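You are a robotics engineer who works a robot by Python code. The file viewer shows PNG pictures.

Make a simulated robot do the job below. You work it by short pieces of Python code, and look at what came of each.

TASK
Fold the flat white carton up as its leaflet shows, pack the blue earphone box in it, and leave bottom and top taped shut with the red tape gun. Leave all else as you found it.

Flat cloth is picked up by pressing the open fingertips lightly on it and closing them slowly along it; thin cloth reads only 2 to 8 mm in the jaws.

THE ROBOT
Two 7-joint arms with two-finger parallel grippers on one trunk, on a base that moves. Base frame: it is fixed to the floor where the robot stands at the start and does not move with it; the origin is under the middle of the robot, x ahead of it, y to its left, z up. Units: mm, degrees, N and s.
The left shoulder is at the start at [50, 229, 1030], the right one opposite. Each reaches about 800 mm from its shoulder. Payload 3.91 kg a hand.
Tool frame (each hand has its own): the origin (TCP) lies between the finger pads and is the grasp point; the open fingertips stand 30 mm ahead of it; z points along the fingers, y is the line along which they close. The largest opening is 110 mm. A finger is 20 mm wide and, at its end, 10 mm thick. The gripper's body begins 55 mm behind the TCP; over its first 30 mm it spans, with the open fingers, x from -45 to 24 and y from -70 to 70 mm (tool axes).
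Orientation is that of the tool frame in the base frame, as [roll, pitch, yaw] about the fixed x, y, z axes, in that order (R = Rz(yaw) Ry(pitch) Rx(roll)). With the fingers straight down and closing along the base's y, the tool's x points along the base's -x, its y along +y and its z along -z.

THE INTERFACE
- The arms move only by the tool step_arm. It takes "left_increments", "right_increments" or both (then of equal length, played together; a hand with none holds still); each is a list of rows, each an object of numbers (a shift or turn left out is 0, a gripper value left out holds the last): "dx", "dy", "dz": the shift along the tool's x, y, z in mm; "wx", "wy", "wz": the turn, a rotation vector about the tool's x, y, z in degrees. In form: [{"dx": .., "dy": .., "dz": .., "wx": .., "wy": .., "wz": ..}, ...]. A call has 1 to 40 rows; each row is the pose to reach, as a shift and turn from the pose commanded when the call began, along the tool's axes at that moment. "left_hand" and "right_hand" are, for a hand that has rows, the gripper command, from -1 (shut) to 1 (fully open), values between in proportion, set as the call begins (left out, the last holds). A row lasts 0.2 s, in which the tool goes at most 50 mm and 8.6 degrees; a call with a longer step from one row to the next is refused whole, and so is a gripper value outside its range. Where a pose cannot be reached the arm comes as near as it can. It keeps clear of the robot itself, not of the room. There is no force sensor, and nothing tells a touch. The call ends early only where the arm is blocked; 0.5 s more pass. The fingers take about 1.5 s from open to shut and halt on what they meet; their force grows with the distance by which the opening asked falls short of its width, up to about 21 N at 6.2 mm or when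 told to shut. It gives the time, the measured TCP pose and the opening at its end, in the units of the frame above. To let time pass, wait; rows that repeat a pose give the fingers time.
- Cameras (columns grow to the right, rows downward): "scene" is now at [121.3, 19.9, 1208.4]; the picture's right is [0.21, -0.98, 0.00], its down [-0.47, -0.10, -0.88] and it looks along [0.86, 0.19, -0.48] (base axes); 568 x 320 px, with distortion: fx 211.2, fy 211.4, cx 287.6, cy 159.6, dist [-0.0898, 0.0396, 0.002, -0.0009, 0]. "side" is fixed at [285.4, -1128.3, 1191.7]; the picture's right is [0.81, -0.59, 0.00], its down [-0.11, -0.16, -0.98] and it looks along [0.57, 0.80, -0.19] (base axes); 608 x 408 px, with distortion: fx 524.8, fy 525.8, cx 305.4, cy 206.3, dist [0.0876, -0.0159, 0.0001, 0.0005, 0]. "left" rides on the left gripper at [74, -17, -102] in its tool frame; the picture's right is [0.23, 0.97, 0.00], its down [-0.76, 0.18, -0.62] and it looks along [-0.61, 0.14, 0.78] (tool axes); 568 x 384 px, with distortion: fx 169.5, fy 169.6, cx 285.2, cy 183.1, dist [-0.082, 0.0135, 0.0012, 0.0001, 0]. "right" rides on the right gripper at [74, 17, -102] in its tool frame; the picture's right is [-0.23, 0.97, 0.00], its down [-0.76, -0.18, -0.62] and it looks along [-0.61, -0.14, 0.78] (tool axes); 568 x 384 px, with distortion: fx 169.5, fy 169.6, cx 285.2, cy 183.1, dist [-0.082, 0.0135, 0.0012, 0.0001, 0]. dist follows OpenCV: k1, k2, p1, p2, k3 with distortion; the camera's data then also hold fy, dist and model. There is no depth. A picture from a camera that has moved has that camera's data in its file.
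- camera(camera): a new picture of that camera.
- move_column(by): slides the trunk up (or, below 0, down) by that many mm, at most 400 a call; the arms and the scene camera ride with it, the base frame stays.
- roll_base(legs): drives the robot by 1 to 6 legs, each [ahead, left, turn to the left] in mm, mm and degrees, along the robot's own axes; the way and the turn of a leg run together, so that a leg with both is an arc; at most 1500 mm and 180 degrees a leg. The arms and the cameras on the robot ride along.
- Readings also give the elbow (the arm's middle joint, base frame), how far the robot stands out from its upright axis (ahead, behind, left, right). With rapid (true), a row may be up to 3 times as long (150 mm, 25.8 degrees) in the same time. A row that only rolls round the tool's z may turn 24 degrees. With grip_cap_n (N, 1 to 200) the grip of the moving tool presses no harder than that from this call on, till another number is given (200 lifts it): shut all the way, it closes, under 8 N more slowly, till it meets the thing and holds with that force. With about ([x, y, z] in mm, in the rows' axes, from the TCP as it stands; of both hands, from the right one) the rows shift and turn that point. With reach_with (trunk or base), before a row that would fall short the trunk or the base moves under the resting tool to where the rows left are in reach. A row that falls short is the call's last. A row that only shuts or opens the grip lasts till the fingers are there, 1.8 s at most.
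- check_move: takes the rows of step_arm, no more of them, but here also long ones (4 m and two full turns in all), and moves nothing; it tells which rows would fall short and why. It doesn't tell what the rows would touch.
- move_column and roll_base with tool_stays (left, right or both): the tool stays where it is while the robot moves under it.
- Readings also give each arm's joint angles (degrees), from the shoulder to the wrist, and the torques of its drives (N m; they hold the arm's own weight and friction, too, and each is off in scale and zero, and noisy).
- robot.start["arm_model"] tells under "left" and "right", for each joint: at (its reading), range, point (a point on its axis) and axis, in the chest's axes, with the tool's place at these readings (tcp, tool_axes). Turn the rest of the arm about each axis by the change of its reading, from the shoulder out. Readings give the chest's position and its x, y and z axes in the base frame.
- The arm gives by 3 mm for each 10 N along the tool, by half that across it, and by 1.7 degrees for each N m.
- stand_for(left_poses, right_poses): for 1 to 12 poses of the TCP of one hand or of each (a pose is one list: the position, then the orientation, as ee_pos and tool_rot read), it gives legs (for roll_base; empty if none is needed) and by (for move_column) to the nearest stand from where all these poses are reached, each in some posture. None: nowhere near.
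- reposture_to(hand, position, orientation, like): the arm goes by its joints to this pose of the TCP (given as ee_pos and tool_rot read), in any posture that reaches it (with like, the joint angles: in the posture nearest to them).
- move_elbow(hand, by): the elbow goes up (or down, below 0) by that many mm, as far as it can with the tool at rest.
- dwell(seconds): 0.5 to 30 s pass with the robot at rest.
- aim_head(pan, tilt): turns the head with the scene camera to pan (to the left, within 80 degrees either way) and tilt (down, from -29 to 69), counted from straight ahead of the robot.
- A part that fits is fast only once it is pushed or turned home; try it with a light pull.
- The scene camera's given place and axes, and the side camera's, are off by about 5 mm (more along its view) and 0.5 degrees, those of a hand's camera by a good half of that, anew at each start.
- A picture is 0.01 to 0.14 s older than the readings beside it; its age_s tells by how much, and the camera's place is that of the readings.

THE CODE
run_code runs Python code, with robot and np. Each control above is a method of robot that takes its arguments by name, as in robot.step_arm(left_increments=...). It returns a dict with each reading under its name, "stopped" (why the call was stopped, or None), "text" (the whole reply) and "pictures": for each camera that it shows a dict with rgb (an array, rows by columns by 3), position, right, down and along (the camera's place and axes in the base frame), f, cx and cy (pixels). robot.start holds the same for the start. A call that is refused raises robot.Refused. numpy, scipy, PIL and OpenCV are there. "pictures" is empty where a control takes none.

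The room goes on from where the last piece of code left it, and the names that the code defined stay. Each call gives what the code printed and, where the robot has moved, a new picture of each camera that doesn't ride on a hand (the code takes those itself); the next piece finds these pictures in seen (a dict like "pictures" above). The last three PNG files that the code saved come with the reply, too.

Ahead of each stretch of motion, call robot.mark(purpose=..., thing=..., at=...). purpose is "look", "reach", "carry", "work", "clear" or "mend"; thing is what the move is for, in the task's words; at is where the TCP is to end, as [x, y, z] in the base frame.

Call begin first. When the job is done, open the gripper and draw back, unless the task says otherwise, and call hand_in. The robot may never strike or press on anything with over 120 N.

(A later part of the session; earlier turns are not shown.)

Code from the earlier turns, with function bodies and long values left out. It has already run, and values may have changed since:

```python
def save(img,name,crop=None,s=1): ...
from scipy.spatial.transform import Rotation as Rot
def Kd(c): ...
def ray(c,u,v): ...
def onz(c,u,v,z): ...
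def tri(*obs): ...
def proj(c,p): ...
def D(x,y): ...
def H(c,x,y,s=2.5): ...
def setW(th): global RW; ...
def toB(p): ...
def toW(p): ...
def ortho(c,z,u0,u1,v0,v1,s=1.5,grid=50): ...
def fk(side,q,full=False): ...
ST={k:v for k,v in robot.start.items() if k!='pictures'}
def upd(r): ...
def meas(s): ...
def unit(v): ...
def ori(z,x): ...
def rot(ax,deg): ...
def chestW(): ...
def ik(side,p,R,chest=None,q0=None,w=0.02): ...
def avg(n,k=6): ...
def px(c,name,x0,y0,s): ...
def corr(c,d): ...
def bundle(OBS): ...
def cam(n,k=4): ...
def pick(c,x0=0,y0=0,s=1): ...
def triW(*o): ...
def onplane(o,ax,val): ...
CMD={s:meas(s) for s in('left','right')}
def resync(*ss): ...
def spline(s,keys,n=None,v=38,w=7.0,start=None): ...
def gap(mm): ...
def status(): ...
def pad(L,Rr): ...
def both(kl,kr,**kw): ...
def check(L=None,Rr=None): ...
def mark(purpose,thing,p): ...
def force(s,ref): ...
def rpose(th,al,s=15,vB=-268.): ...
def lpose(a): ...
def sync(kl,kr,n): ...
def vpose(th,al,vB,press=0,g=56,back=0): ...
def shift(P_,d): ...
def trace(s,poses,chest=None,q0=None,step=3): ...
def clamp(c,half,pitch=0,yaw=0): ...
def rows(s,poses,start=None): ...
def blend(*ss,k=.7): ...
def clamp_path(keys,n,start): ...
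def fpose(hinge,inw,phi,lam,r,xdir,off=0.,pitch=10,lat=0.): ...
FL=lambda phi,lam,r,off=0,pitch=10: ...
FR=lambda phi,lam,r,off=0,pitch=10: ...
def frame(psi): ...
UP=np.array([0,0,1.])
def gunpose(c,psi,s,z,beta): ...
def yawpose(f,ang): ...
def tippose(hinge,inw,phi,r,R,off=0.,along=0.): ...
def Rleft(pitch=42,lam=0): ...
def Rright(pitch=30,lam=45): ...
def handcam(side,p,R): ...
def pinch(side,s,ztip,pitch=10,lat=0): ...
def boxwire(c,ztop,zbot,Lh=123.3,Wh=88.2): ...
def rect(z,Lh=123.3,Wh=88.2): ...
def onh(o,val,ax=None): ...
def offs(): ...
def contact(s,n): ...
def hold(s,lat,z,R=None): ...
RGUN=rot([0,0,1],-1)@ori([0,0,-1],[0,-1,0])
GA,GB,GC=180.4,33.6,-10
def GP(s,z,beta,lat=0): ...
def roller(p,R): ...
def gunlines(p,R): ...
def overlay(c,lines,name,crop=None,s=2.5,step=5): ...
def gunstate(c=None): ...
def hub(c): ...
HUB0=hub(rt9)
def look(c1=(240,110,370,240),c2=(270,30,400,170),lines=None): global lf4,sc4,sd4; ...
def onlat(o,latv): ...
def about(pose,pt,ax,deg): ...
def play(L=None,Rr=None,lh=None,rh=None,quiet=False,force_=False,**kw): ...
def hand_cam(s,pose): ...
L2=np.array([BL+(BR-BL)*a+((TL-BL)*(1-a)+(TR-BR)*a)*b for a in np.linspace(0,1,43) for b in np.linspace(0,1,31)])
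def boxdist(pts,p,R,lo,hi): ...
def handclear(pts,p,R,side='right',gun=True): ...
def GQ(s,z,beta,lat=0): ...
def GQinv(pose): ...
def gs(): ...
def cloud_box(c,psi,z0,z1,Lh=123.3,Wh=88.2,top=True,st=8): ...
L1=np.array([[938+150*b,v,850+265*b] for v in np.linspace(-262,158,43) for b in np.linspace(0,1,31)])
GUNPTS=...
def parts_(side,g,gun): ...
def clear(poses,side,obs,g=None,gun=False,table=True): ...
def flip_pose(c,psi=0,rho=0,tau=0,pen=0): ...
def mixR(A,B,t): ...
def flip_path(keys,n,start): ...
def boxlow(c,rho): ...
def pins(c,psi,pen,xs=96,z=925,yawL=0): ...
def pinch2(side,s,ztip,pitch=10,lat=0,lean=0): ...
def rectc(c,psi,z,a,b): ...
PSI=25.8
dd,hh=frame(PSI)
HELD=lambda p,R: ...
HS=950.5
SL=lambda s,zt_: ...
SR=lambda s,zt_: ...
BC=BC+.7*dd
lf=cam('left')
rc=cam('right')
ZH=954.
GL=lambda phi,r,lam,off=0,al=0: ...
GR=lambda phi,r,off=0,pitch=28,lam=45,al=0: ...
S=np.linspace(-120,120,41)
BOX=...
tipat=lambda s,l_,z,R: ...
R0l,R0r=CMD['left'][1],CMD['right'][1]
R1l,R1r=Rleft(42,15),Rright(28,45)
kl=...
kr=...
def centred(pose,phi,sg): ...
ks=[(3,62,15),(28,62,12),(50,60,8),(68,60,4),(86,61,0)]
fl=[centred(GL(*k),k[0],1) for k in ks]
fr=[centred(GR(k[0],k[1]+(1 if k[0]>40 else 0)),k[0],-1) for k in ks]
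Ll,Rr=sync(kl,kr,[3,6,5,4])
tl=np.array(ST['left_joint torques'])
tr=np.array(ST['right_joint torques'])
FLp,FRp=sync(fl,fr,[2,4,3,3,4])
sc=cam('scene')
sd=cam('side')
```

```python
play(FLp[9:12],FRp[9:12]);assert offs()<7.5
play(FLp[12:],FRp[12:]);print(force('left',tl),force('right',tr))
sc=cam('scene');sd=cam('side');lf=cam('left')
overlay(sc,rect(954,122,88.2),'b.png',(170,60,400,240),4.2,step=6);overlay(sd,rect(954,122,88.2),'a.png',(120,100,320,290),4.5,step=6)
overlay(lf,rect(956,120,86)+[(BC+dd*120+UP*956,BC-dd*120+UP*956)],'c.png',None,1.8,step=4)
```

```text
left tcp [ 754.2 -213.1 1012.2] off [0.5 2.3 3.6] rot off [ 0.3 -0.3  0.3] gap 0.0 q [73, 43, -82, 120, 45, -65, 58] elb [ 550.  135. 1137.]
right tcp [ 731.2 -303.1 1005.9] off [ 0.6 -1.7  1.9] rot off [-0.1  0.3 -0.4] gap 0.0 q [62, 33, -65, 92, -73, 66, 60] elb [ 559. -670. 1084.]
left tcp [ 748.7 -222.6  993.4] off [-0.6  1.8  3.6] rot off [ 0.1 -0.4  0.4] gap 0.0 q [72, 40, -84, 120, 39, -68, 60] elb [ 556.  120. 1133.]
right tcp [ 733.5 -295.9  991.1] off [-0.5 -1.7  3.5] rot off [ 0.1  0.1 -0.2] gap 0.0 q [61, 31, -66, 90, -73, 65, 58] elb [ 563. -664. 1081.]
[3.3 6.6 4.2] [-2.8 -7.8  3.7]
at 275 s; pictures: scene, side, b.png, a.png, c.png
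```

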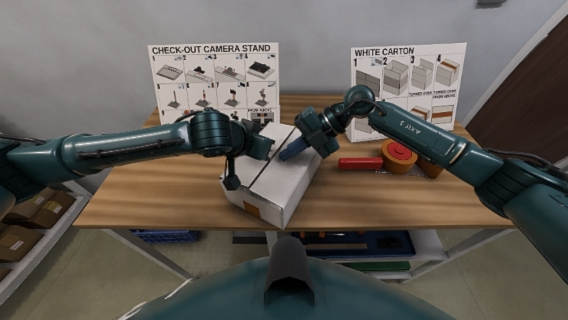

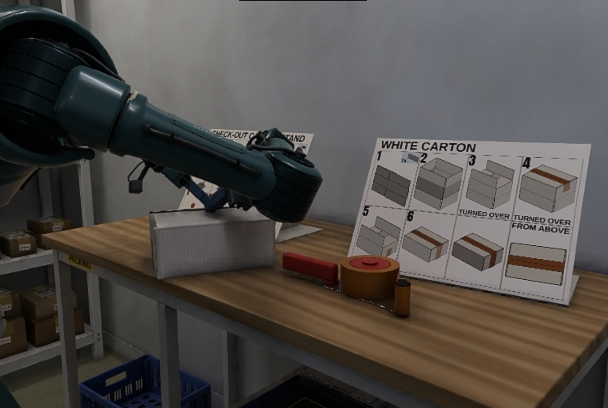

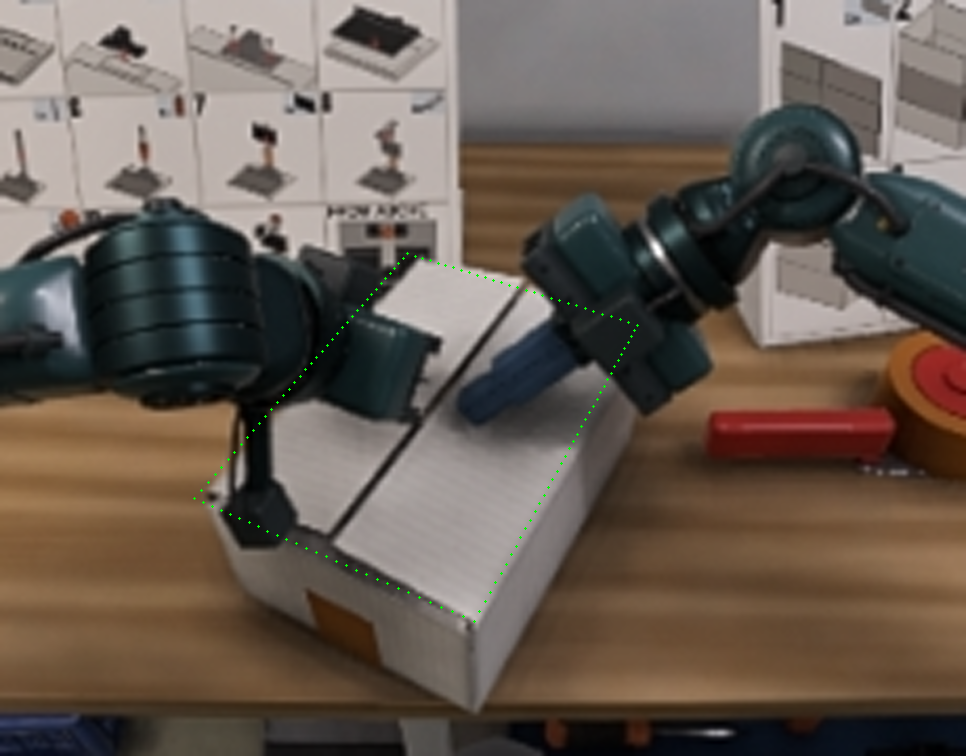

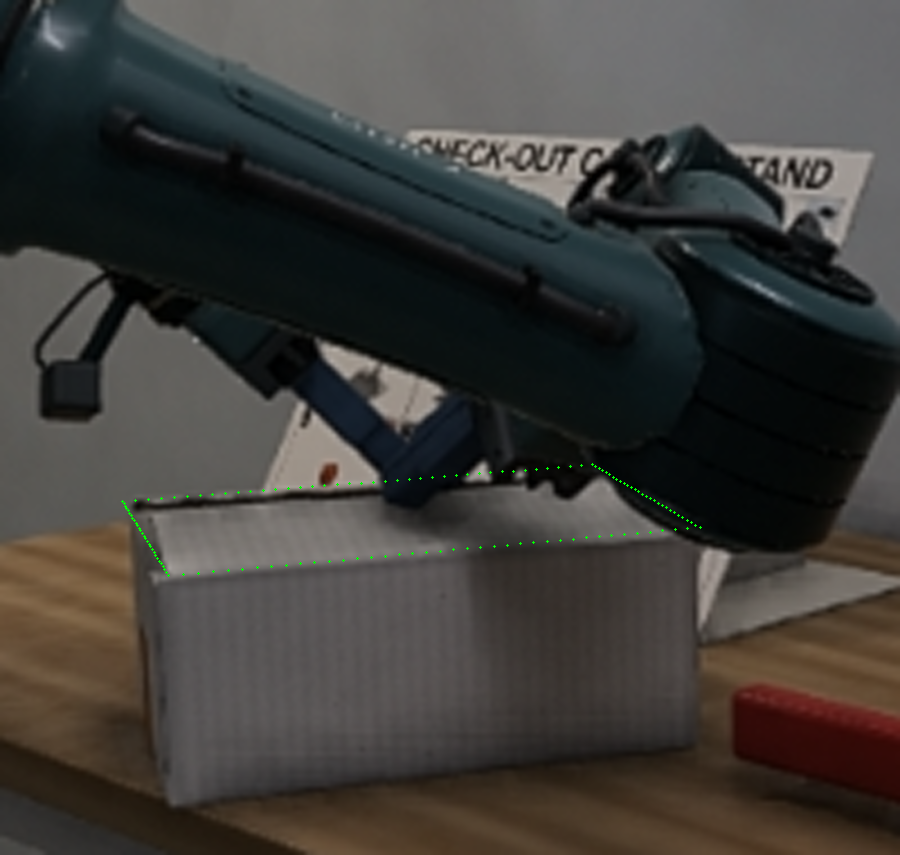

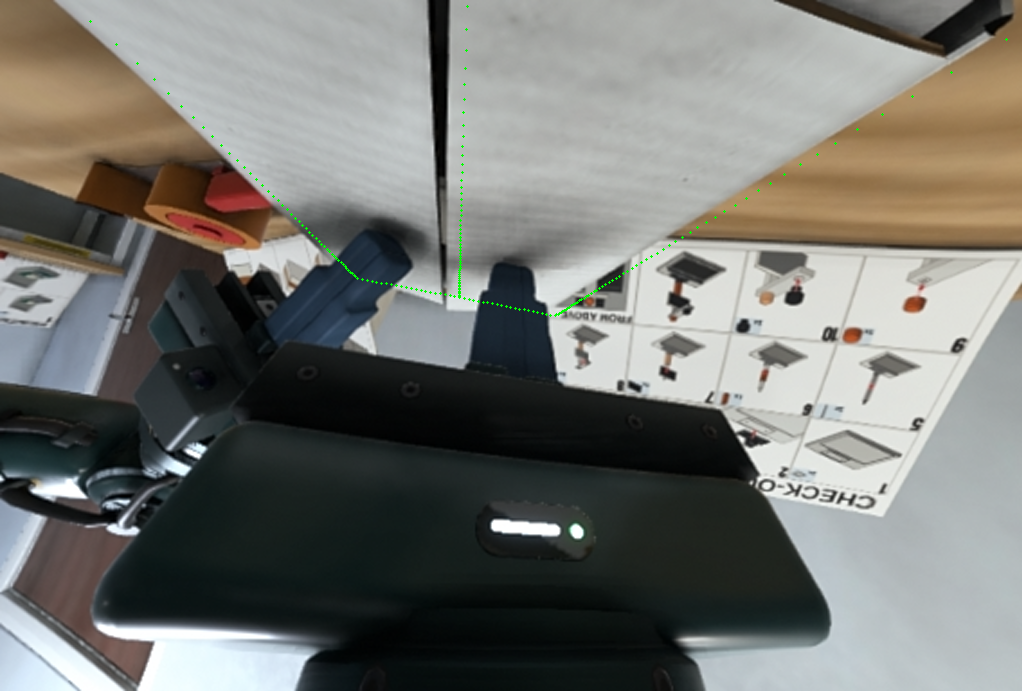

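```python
k=pick(lf,0,0,1.8)
for x in[(438,5),(440,150),(444,295)]:
    q=onplane(k(*x),2,966)-BC;print('seam',round(q@dd,1),round(q@hh,1))
for x in[(945,58),(700,218),(60,0),(250,190)]:
    q=onplane(k(*x),2,955)-BC;print('edge',round(q@dd,1),round(q@hh,1))
k=pick(sc,170,60,4.2)
for x,z in[((207,497),953),((473,625),953),((405,258),954),((334,537),966),((524,284),966),((476,712),850),((245,592),850)]:
    q=onplane(k(*x),2,z)-BC;print('scene',round(q@dd,1),round(q@hh,1))
print(contact('left',UP),contact('right',UP))
```

```text
seam 101.1 -2.8
seam 67.8 -4.0
seam -82.6 -9.3
edge 112.5 83.1
edge 54.9 83.5
edge 72.6 -89.1
edge 1.4 -97.1
scene 117.7 82.8
scene 123.7 -88.6
scene -116.6 86.9
scene 115.8 -3.2
scene -113.9 -8.4
scene 125.4 -89.1
scene 118.5 82.9
(array([ 756.6, -232.9,  964.8]), np.float64(1.2), np.float64(21.4)) (array([ 735.3, -280.4,  964. ]), np.float64(-0.3), np.float64(-30.7))
at 275 s; pictures: none, as the robot has not moved
```

```python
BC=BC-5*hh+1*dd;PSI=27.1;dd,hh=frame(PSI);AXB=np.cross(dd,UP);ZT=956.5
kl=[hold(16,23,ZT-.3),hold(34,12,ZT-2.3)]
kr=[shift(CMD['right'],[0,0,-5.5]),shift(CMD['right'],[0,0,-7.5])]
mark('work','long top flaps of the carton',hold(31.5,1,ZT-5)[0])
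play(*sync(kl,kr,[4,4]));print(contact('left',UP),contact('right',UP))
play(spline('left',[hold(31.5,.5,ZT-3.5)],n=3)+[hold(31.5,.5,ZT-4.5)],None,lh=24)
print(force('left',tl),force('right',tr))
sc=cam('scene');sd=cam('side');lf=cam('left')
overlay(sc,rect(954,122,88.2),'b.png',(170,60,400,240),4.2,step=6);overlay(sd,rect(954,122,88.2),'a.png',(120,100,320,290),4.5,step=6)
overlay(lf,rect(956,120,86)+[(BC+dd*120+UP*956,BC-dd*120+UP*956)],'c.png',None,1.8,step=4)
```

```text
left tcp [ 711.2 -225.7  987.4] off [ 0.9 -0.3  4.5] rot off [-0.  -0.2 -0. ] gap 0.0 q [70, 41, -86, 127, 35, -70, 64] elb [ 550.  127. 1121.]
right tcp [ 733.6 -294.   982.1] off [-0.4  0.2  2. ] rot off [ 0.3  0.1 -0.1] gap 0.0 q [60, 31, -66, 89, -74, 64, 57] elb [ 559. -660. 1076.]
(array([ 718.7, -236.3,  958.8]), np.float64(33.0), np.float64(6.1)) (array([ 735.4, -278.4,  955.1]), np.float64(-1.0), np.float64(-23.8))
left tcp [ 706.7 -236.2  984.4] off [-0.6  0.6  3.7] rot off [ 0.1 -0.1  0.1] gap 24.0 q [69, 39, -86, 126, 34, -72, 65] elb [ 554.  122. 1120.]
right tcp [ 733.8 -293.9  982. ] off [-0.3  0.3  1.9] rot off [ 0.3  0.1 -0.1] gap 0.0 q [60, 31, -66, 89, -74, 64, 57] elb [ 559. -660. 1076.]
[4.3 1.4 4. ] [-3.3 -3.8  2.9]
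at 278 s; pictures: scene, side, b.png, a.png, c.png
```

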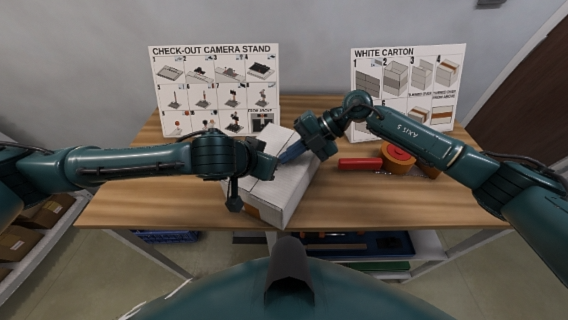

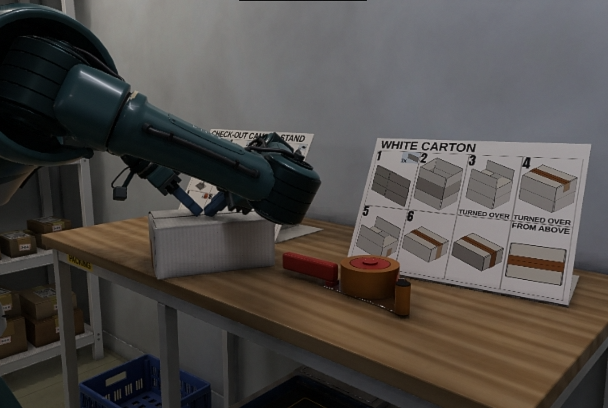

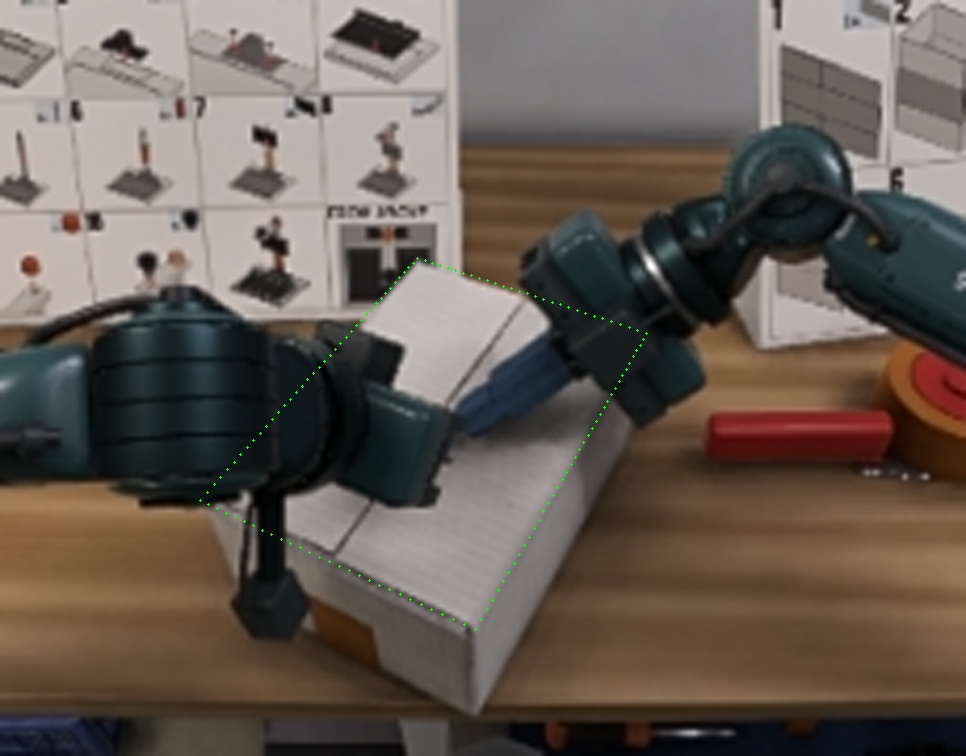

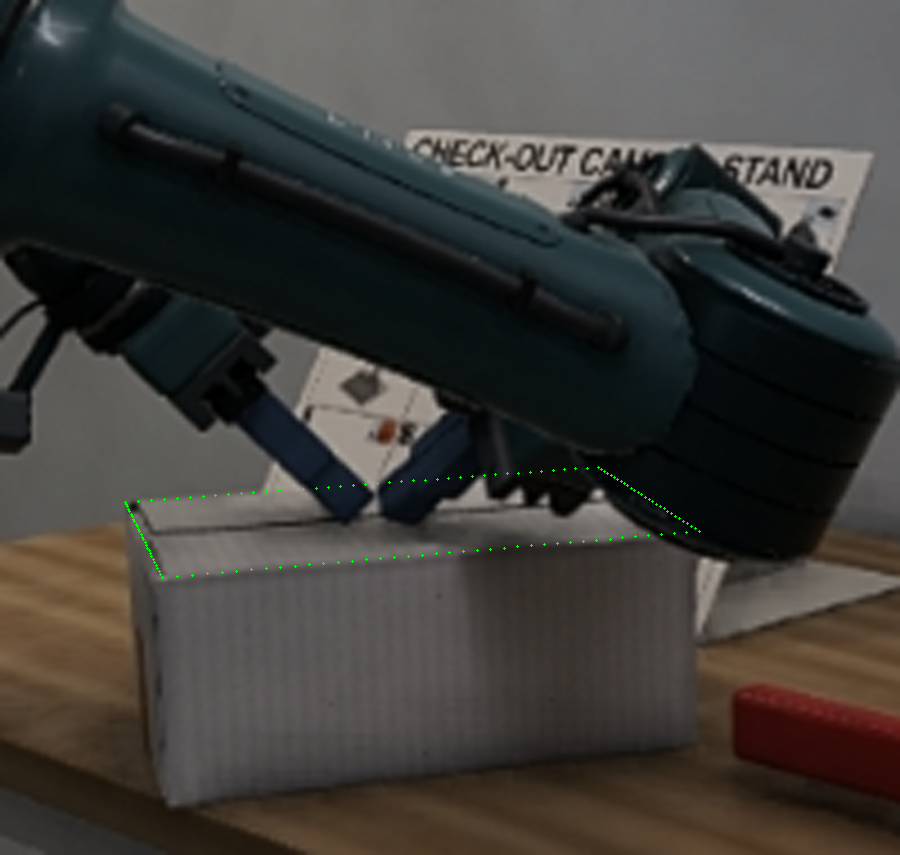

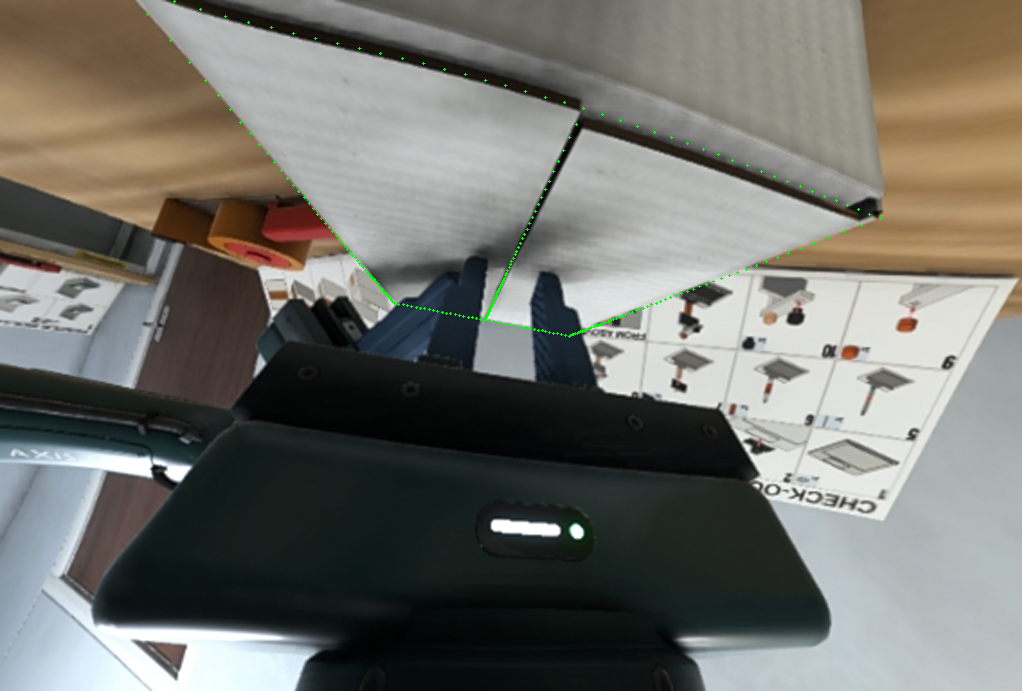

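```python
p,R=CMD['right'];G1=np.array([790.9,-559,887.])
kr=[(p+[0,0,12],R),(p+[0,0,38]-25*hh,R),(np.array([770,-450,1025.]),mixR(R,RGUN,.5)),(np.array([789,-548,985.]),mixR(R,RGUN,.93)),(G1+[0,0,52],RGUN)]
Rr=spline('right',kr);print(len(Rr))
BOX=cloud_box(BC,PSI,850,956,122,88.2)
clear(Rr[2:],'right',{'box':BOX,'L2':L2,'gun':GUNPTS},52)
Ll=[hold(31.5,.5,ZT-6),hold(31.5,.5,ZT-7.5)]
mark('reach','red tape gun',G1)
play(Ll,Rr[:3],quiet=True)
play(None,Rr[3:],rh=54);print(contact('left',UP),force('left',tl))
GAq=177
for b_ in(112,118,124,130):
    for s_ in(-146,-122):
        P_=GQ(s_,914,b_,0);print(b_,s_,P_[0].round(0),ik('right',*P_,q0=[86,25,-94,46,7,46,102],w=.01)[:3],end=' ');clear([P_],'right',{'L1':L1,'L2':L2},22,True)
rc=cam('right');sc=cam('scene');lf=cam('left')
overlay(rc,[(np.array([780,-441,892.]),np.array([780,-571,892.])),(np.array([802,-441,892.]),np.array([802,-571,892.]))],'a.png',None,1.8,step=4)
overlay(lf,rect(956,120,86)+[(BC+dd*120+UP*956,BC-dd*120+UP*956)],'c.png',None,1.8,step=4)
```

```text
18
right {'box': (15, 'f+', 0), 'L2': (99, 'f-', 15), 'gun': (7, 'f-', 15), 'table': (59, 'f-', 15)}
left tcp [ 707.2 -236.   982.5] off [-0.1  0.8  4.8] rot off [-0.  -0.2  0.2] gap 24.2 q [69, 39, -86, 126, 34, -72, 65] elb [ 557.  119. 1118.]
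right tcp [ 789.6 -559.6  937.5] off [-1.3 -0.6 -1.5] rot off [ 0.2  0.2 -0.3] gap 54.0 q [74, 46, -81, 84, -100, 87, 128] elb [ 543. -726. 1146.]
(array([ 714.8, -246.5,  953.9]), np.float64(31.8), np.float64(-4.8)) [2.5 3.2 8. ]
112 -146 [ 957. -376. 1070.] (array([ 74.,  27., -85.,  49.,   4.,  42.,  94.]), 0.0, 0.0) right {'L1': (57, 'nose', 0), 'L2': (32, 'rail', 0), 'table': (28, 'nose', 0)}
112 -122 [ 936. -365. 1070.] (array([ 73.,  31., -85.,  59.,   5.,  36.,  92.]), 0.0, 0.0) right {'L1': (59, 'nose', 0), 'L2': (54, 'rail', 0), 'table': (28, 'nose', 0)}
118 -146 [ 971. -383. 1059.] (array([ 74.,  23., -86.,  40.,   4.,  47.,  99.]), 0.0, 0.0) right {'L1': (56, 'nose', 0), 'L2': (13, 'rail', 0), 'table': (24, 'nose', 0)}
118 -122 [ 949. -372. 1059.] (array([ 73.,  28., -86.,  52.,   6.,  40.,  97.]), 0.0, 0.0) right {'L1': (59, 'nose', 0), 'L2': (35, 'rail', 0), 'table': (24, 'nose', 0)}
124 -146 [ 983. -390. 1047.] (array([ 73.,  17., -85.,  26.,   4.,  55., 105.]), 0.0, 0.0) right {'L1': (55, 'nose', 0), 'L2': (0, 'rail', 0), 'table': (21, 'nose', 0)}
124 -122 [ 962. -379. 1047.] (array([ 73.,  24., -87.,  43.,   6.,  45., 103.]), 0.0, 0.0) right {'L1': (59, 'nose', 0), 'L2': (13, 'rail', 0), 'table': (21, 'nose', 0)}
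130 -146 [ 995. -396. 1033.] (array([ 73.,  11., -86.,  14.,   4.,  61., 111.]), 6.3, 0.6) right {'L1': (54, 'nose', 0), 'L2': (0, 'rail', 0), 'table': (18, 'nose', 0)}
130 -122 [ 973. -385. 1033.] (array([ 72.,  19., -87.,  32.,   6.,  51., 109.]), 0.0, 0.0) right {'L1': (60, 'nose', 0), 'L2': (0, 'rail', 0), 'table': (18, 'nose', 0)}
at 283 s; pictures: scene, side, a.png, c.png
```

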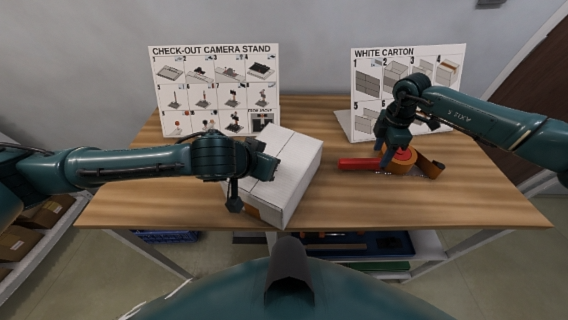

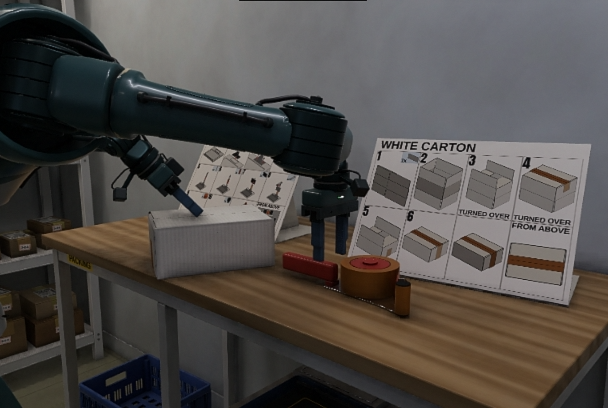

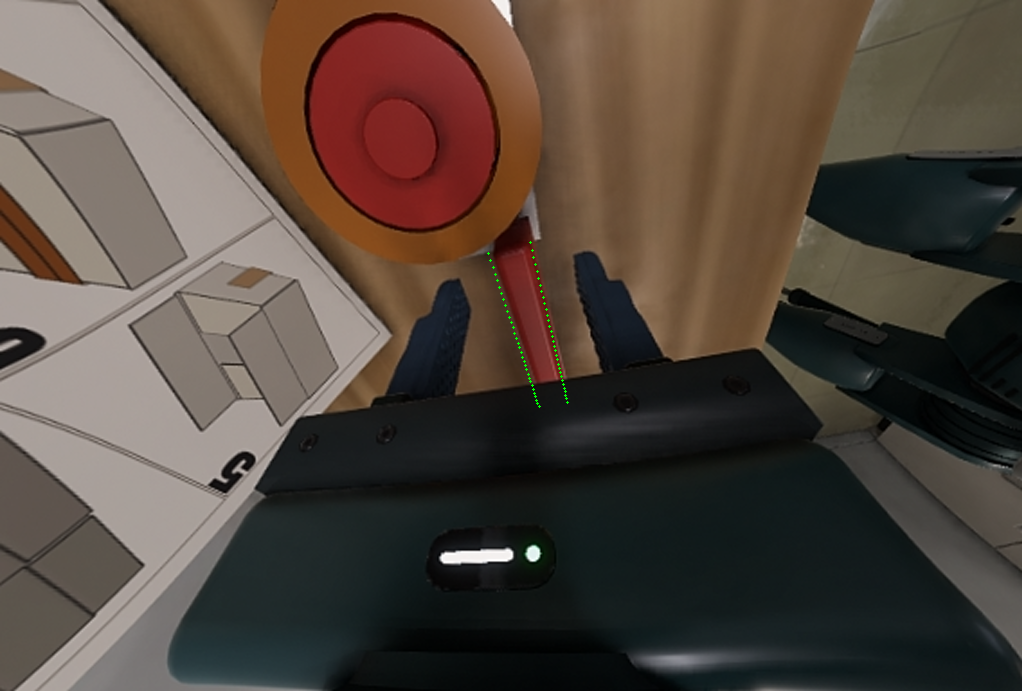

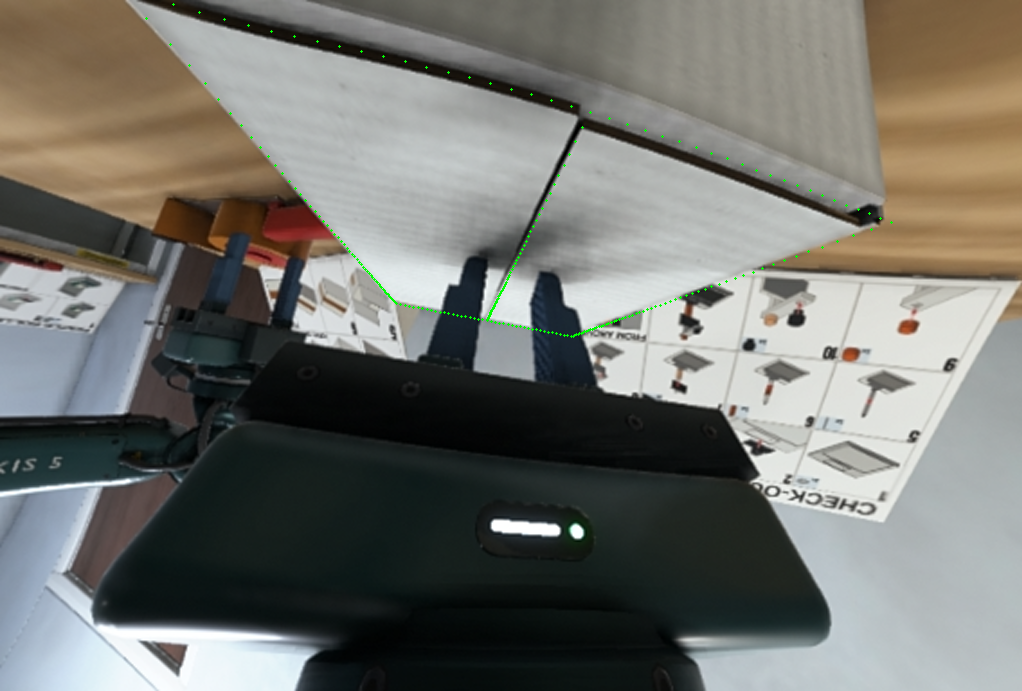

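```python
blend('right');G1=np.array([790.6,-558,887.])
play(None,spline('right',[(G1+[0,0,22],RGUN)],n=3),quiet=True);assert np.linalg.norm(meas('right')[0]-CMD['right'][0])<3.5
play(None,spline('right',[(G1,RGUN)],n=3),quiet=True);assert np.linalg.norm(meas('right')[0]-CMD['right'][0])<3.5
play(rh=0);assert 19<ST['right_finger_gap']<25
ang,sl,_,_=gs();GAq=180.4+sl;print(GAq)
K2=GQ(-150,965,84,-120);K3=GQ(-150,925,100,-30);K4=GQ(-143,916,111,0)
keysR=[(G1+[0,0,50],RGUN),(np.array([800,-540,1010.]),mixR(RGUN,K2[1],.2)),(np.array([825,-505,1110.]),mixR(RGUN,K2[1],.7)),K2,K3,K4]
Rr=spline('right',keysR);print(len(Rr),K2[0],K3[0]);check(None,Rr)
clear(Rr[2:],'right',{'box':BOX,'L1':L1,'L2':L2},22,True)
for i in range(2,len(Rr),2): print(i,Rr[i][0].round(0),end=' ');clear([Rr[i]],'right',{'box':BOX,'L2':L2},22,True)
```

```text
left tcp [ 707.2 -236.   982.5] off [-0.1  0.8  4.8] rot off [-0.  -0.2  0.2] gap 24.2 q [69, 39, -86, 126, 34, -72, 65] elb [ 557.  119. 1118.]
right tcp [ 790.1 -557.7  886.6] off [-0.5  0.3 -0.4] rot off [ 0.2 -0.   0.3] gap 21.6 q [70, 44, -82, 80, -103, 81, 127] elb [ 539. -716. 1130.]
turn -1.8 slip -1.9 | roller s -234.0 lat -419.4 z 876.0 beta 0.4 | gap 21.6 | cmd [-352.1  849.7    1.  -237.5] tq [13.26, 2.66, 6.61, 0.69, 0.17, 0.4, 0.22]
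178.50956969848926
23 [ 832.13043419 -447.23100471 1148.97205796] [ 917.06686715 -389.59575136 1098.61451472]
every row is in reach
right {'box': (5, 'nose', 20), 'L1': (57, 'nose', 20), 'L2': (38, 'rail', 20), 'table': (32, 'nose', 20)}
2 [ 792. -556.  958.] right {'box': (49, 'handle', 0), 'L2': (69, 'roll', 0), 'table': (50, 'nose', 0)}
4 [ 799. -541. 1006.] right {'box': (67, 'handle', 0), 'L2': (82, 'roll', 0), 'table': (57, 'nose', 0)}
6 [ 806. -532. 1040.] right {'box': (114, 'handle', 0), 'L2': (85, 'roll', 0), 'table': (54, 'nose', 0)}
8 [ 814. -524. 1068.] right {'box': (138, 'roll', 0), 'L2': (78, 'roll', 0), 'table': (52, 'nose', 0)}
10 [ 821. -515. 1093.] right {'box': (134, 'roll', 0), 'L2': (70, 'roll', 0), 'table': (53, 'nose', 0)}
12 [ 826. -502. 1114.] right {'box': (121, 'roll', 0), 'L2': (63, 'roll', 0), 'table': (60, 'nose', 0)}
14 [ 828. -478. 1137.] right {'box': (74, 'nose', 0), 'L2': (59, 'roll', 0), 'table': (78, 'nose', 0)}
16 [ 832. -448. 1149.] right {'box': (21, 'nose', 0), 'L2': (66, 'roll', 0), 'table': (95, 'nose', 0)}
18 [ 874. -412. 1125.] right {'box': (11, 'nose', 0), 'L2': (51, 'roll', 0), 'table': (75, 'nose', 0)}
20 [ 928. -384. 1091.] right {'box': (13, 'nose', 0), 'L2': (58, 'rail', 0), 'table': (43, 'nose', 0)}
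22 [ 952. -374. 1075.] right {'box': (5, 'nose', 0), 'L2': (38, 'rail', 0), 'table': (32, 'nose', 0)}
at 285 s; pictures: scene, side
```

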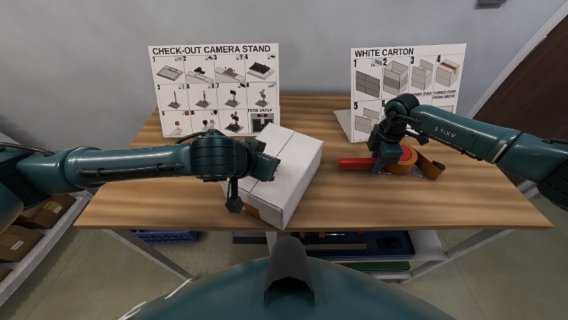

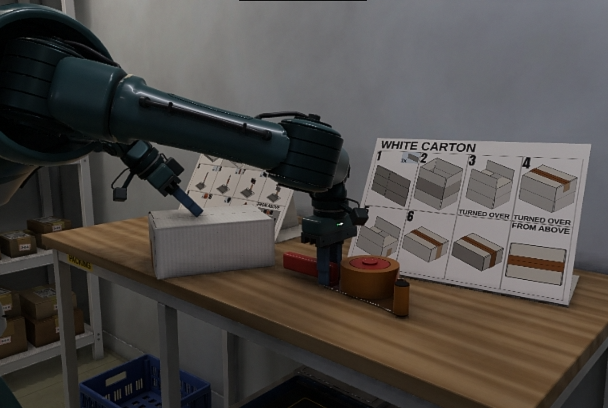

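```python
def gs():
    c=cam('right',2);h=hub(c);dx=np.sqrt(h[0]**2+h[1]**2-HUB0[1]**2)-HUB0[0];ang=np.degrees(np.arctan2(h[1],h[0])-np.arctan2(HUB0[1],HUB0[0]+dx))
    p,R=meas('right');R=R@rot([0,0,1],ang);ro=p+R@np.array([180.4+dx,0,0])-33.8*np.cross(R[:,2],-R[:,0])-GC*R[:,2];x=ro-BC;a=-R[:,0]
    print('turn %.1f slip %.1f | roller s %.1f lat %.1f z %.1f beta %.1f | gap %s | cmd'%(ang,dx,x@dd,x@hh,ro[2],np.degrees(np.arctan2(a[2],a@dd)),ST['right_finger_gap']),GQinv(CMD['right']).tolist(),'tq',ST['right_joint torques']);return ang,dx,x@dd,ro[2]
K2=GQ(-156,962,85,-120);K3=GQ(-154,925,100,-35);K4=GQ(-144,916,111,-1)
keysR=[(G1+[0,0,50],RGUN),(np.array([800,-540,1010.]),mixR(RGUN,K2[1],.2)),(np.array([825,-505,1110.]),mixR(RGUN,K2[1],.7)),K2,K3,K4]
Rr=spline('right',keysR);clear(Rr[2:],'right',{'box':BOX,'L1':L1,'L2':L2},22,True)
mark('carry','red tape gun to the far end wall',K4[0])
play(None,Rr);gs();t1=np.array(ST['right_joint torques'])
sd=cam('side');sc=cam('scene');lf=cam('left')
overlay(sd,rect(954,122,88.2),'a.png',(230,170,350,280),8,step=8)
overlay(sc,rect(954,122,88.2)+[(BC+dd*120+UP*956,BC-dd*160+UP*956)],'b.png',(230,60,380,200),6,step=6)
```

```text
right {'box': (6, 'nose', 20), 'L1': (58, 'nose', 20), 'L2': (37, 'rail', 20), 'table': (32, 'nose', 20)}
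left tcp [ 707.3 -236.   982.5] off [0.  0.7 4.8] rot off [ 0.  -0.1  0.2] gap 24.2 q [69, 39, -86, 127, 34, -72, 65] elb [ 558.  122. 1116.]
right tcp [ 951.6 -372.9 1076.1] off [-1.3  2.4  1.4] rot off [-0.1  0.1  0.3] gap 21.6 q [60, 23, -49, 52, -42, 45, 114] elb [ 576. -624. 1072.]
turn -0.6 slip -3.2 | roller s -145.8 lat -0.3 z 920.1 beta 109.4 | gap 21.6 | cmd [-144.0, 916.0, 111.0, -1.0] tq [17.33, 1.22, 6.25, 3.76, 1.21, 0.15, 0.28]
at 290 s; pictures: scene, side, a.png, b.png
```

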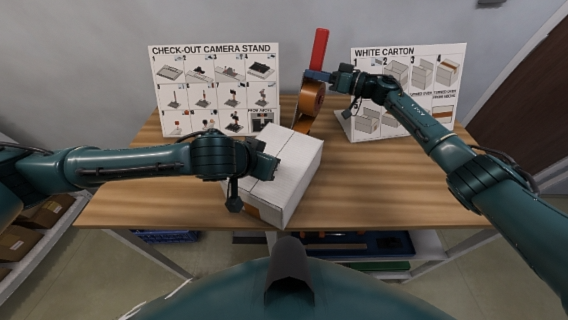

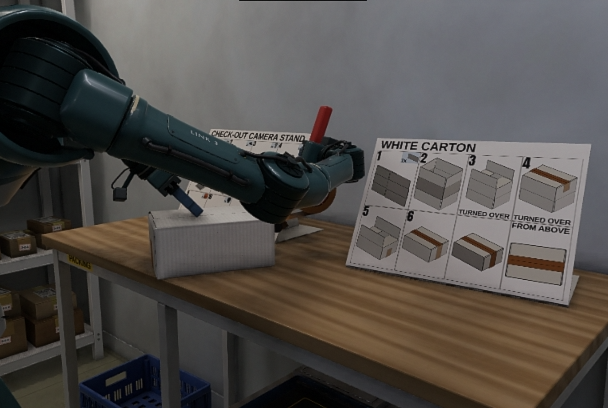

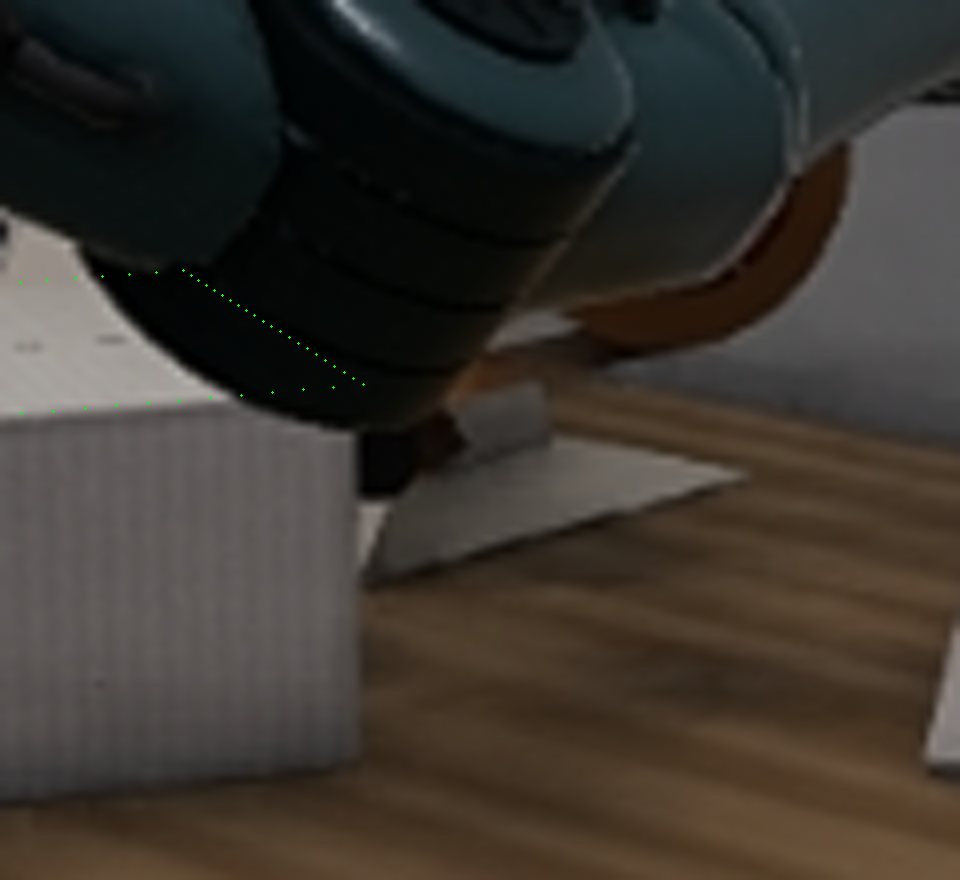

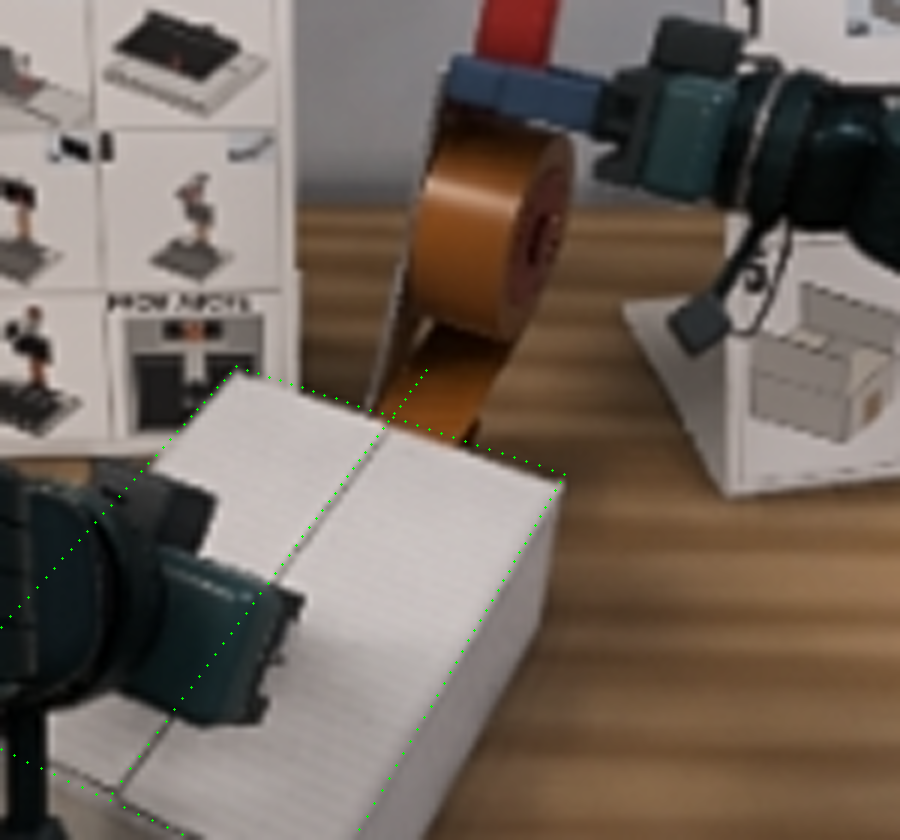

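```python
p,R=meas('right');CMD['right']=(p-(1.9*dd-3.2*UP),R);GAq=177.3
Rg=R@rot([0,0,1],-.6);ro=p+Rg@np.array([177.2,0,0])-33.8*np.cross(Rg[:,2],-Rg[:,0])-GC*Rg[:,2];a=-Rg[:,0];h=Rg[:,2];b=np.cross(h,a)
th=np.linspace(0,2*np.pi,17);Ls=[]
for cen,r,w in((ro,12,-25),(ro,12,25),(ro+104.5*a+61*b,54,-25),(ro+104.5*a+61*b,54,25)):
    q=[cen+w*h+r*(np.cos(t)*a+np.sin(t)*b) for t in th];Ls+=list(zip(q,q[1:]))
t0_=ro+12*unit(a*.85-b*.52);t1_=ro+104.5*a+61*b+54*unit(-a*.85+b*.52)
Ls+=[(t0_+w*h,t1_+w*h) for w in(-24,24)]
overlay(sc,Ls,'b.png',(270,60,350,150),10,step=6);overlay(sd,Ls,'a.png',(250,190,350,270),9,step=6)
overlay(lf,Ls+rect(956,120,86),'c.png',(200,120,360,230),6,step=6)
print(GQinv(CMD['right']))
```

```text
[-1.441e+02  9.217e+02  1.110e+02  6.000e-01]
at 290 s; pictures: b.png, a.png, c.png
```

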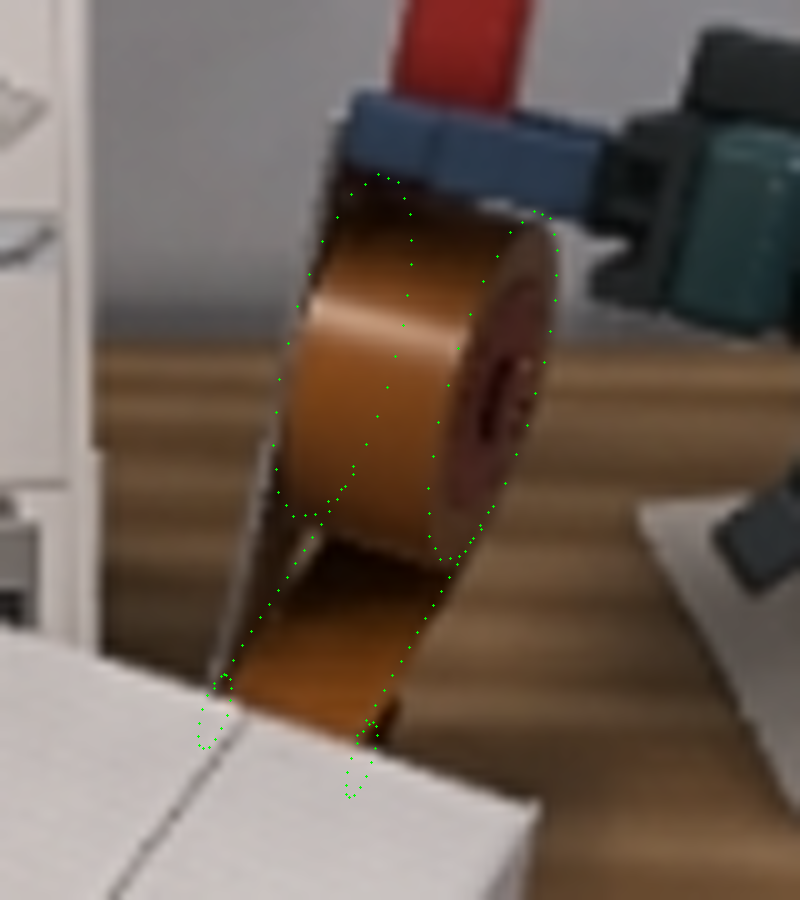

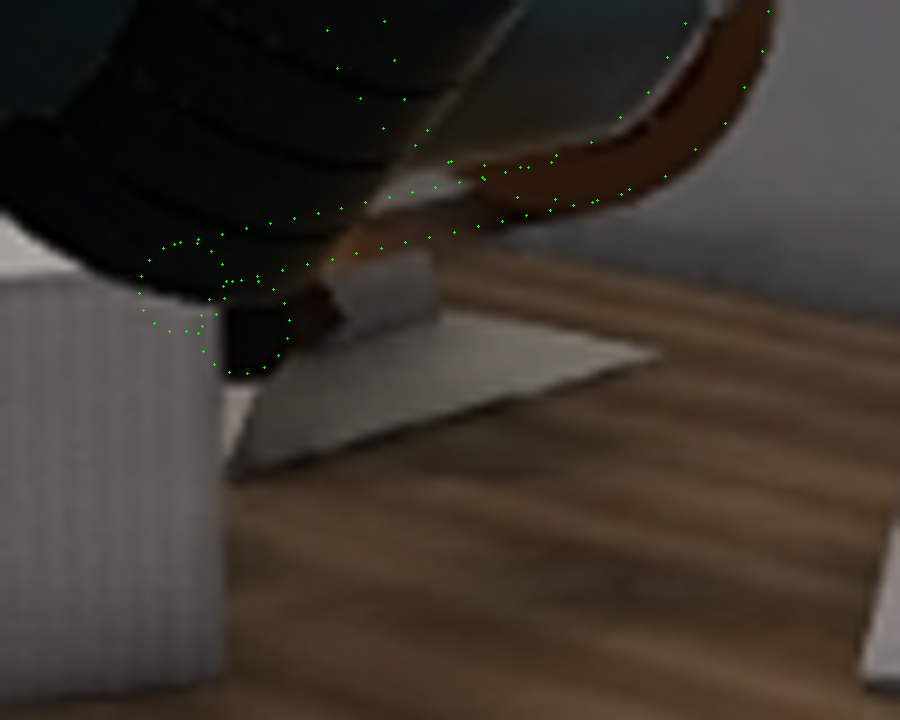

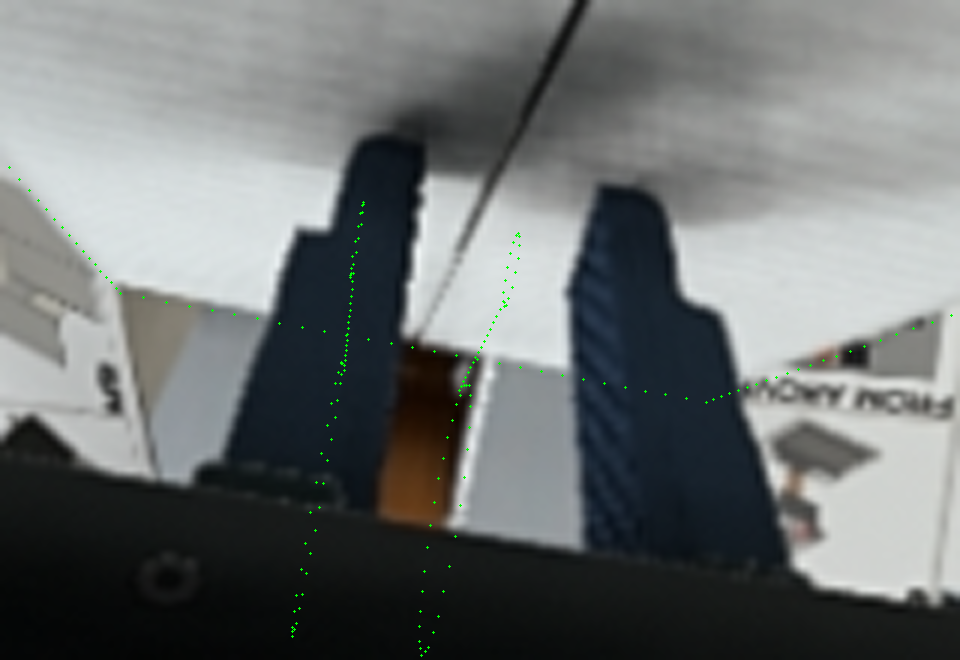

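```python
lat=2.0
Rr=spline('right',[GQ(-133,920,114,lat),GQ(-118,921,118,lat)],n=7);clear(Rr,'right',{'L2':L2},22,True)
mark('work','red tape gun: start the tape on the far end wall',Rr[-1][0])
play(None,Rr);gs();print(force('right',t1))
sd=cam('side');overlay(sd,rect(954,122,88.2),'a.png',(240,185,330,270),10,step=8)
```

```text
right {'L2': (39, 'rail', 0), 'table': (31, 'nose', 4)}
left tcp [ 707.3 -236.   982.5] off [0.  0.7 4.8] rot off [ 0.  -0.1  0.2] gap 24.2 q [69, 39, -86, 127, 34, -72, 65] elb [ 558.  122. 1116.]
right tcp [ 948.7 -371.8 1062.6] off [ 1.8 -2.9 -3.6] rot off [-0.5 -1.2 -0.3] gap 23.1 q [58, 23, -50, 54, -40, 43, 118] elb [ 573. -627. 1064.]
turn -4.1 slip -2.2 | roller s -136.5 lat 1.0 z 909.3 beta 111.6 | gap 23.1 | cmd [-118.0, 921.0, 118.0, 2.0] tq [16.02, -0.12, 5.89, 5.58, 1.7, 0.9, 0.79]
[ 6.6 -0.6 -0.2]
at 292 s; pictures: scene, side, a.png
```

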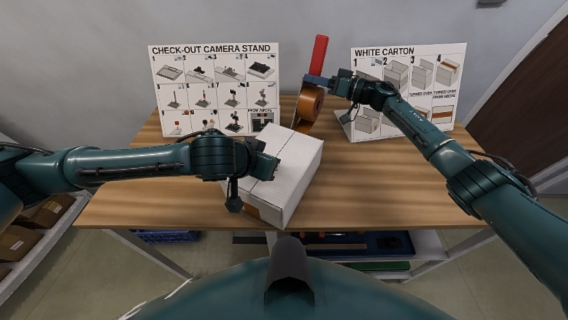

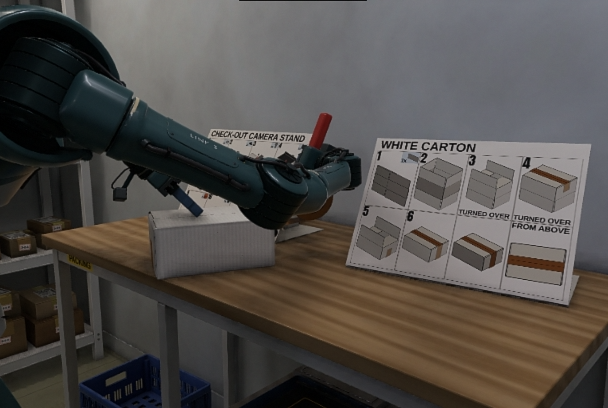

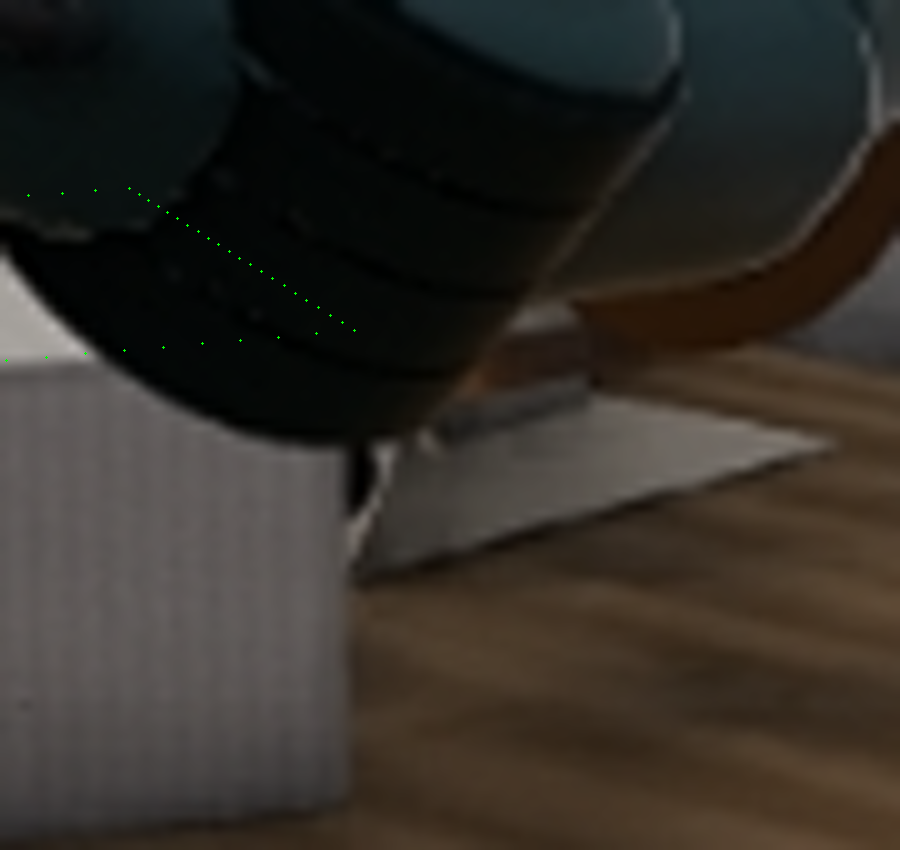

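```python
Rr=spline('right',[GQ(-116,935,121,lat),GQ(-113.5,953,122,lat),GQ(-112,961,122,lat),GQ(-109.5,960,122,lat)],n=10)
Rr+=spline('right',[GQ(-116,967,117,lat),GQ(-120,970,108,lat),GQ(-117,964,95,lat)],n=8,start=Rr[-1])
clear(Rr,'right',{'L2':L2},22,True)
mark('work','red tape gun up the far wall and over the edge',Rr[-1][0])
play(None,Rr);gs();print(force('right',t1))
sd=cam('side');sc=cam('scene');lf=cam('left')
overlay(sd,rect(954,122,88.2),'a.png',(200,160,320,270),8,step=8)
overlay(sc,rect(954,122,88.2),'b.png',(230,60,380,200),6,step=6);save(lf['rgb'],'c.png',(200,120,360,230),6)
```

```text
right {'L2': (38, 'rail', 3), 'table': (32, 'nose', 0)}
left tcp [ 707.3 -236.   982.5] off [0.  0.7 4.8] rot off [-0.1 -0.4  0.2] gap 24.2 q [69, 39, -86, 127, 34, -72, 65] elb [ 558.  122. 1116.]
right tcp [ 890.4 -341.4 1140.5] off [ 1.6 -2.2 -0.6] rot off [-0.1 -1.1 -0.5] gap 21.9 q [60, 33, -55, 81, -51, 27, 119] elb [ 559. -674. 1085.]
turn -1.2 slip -0.2 | roller s -128.6 lat 2.5 z 961.5 beta 91.7 | gap 21.9 | cmd [-117.0, 964.0, 95.0, 2.0] tq [11.66, 0.21, 4.77, 3.3, 1.12, 0.92, 0.65]
[ 1.7 -1.2  6.8]
at 296 s; pictures: scene, side, a.png, b.png, c.png
```

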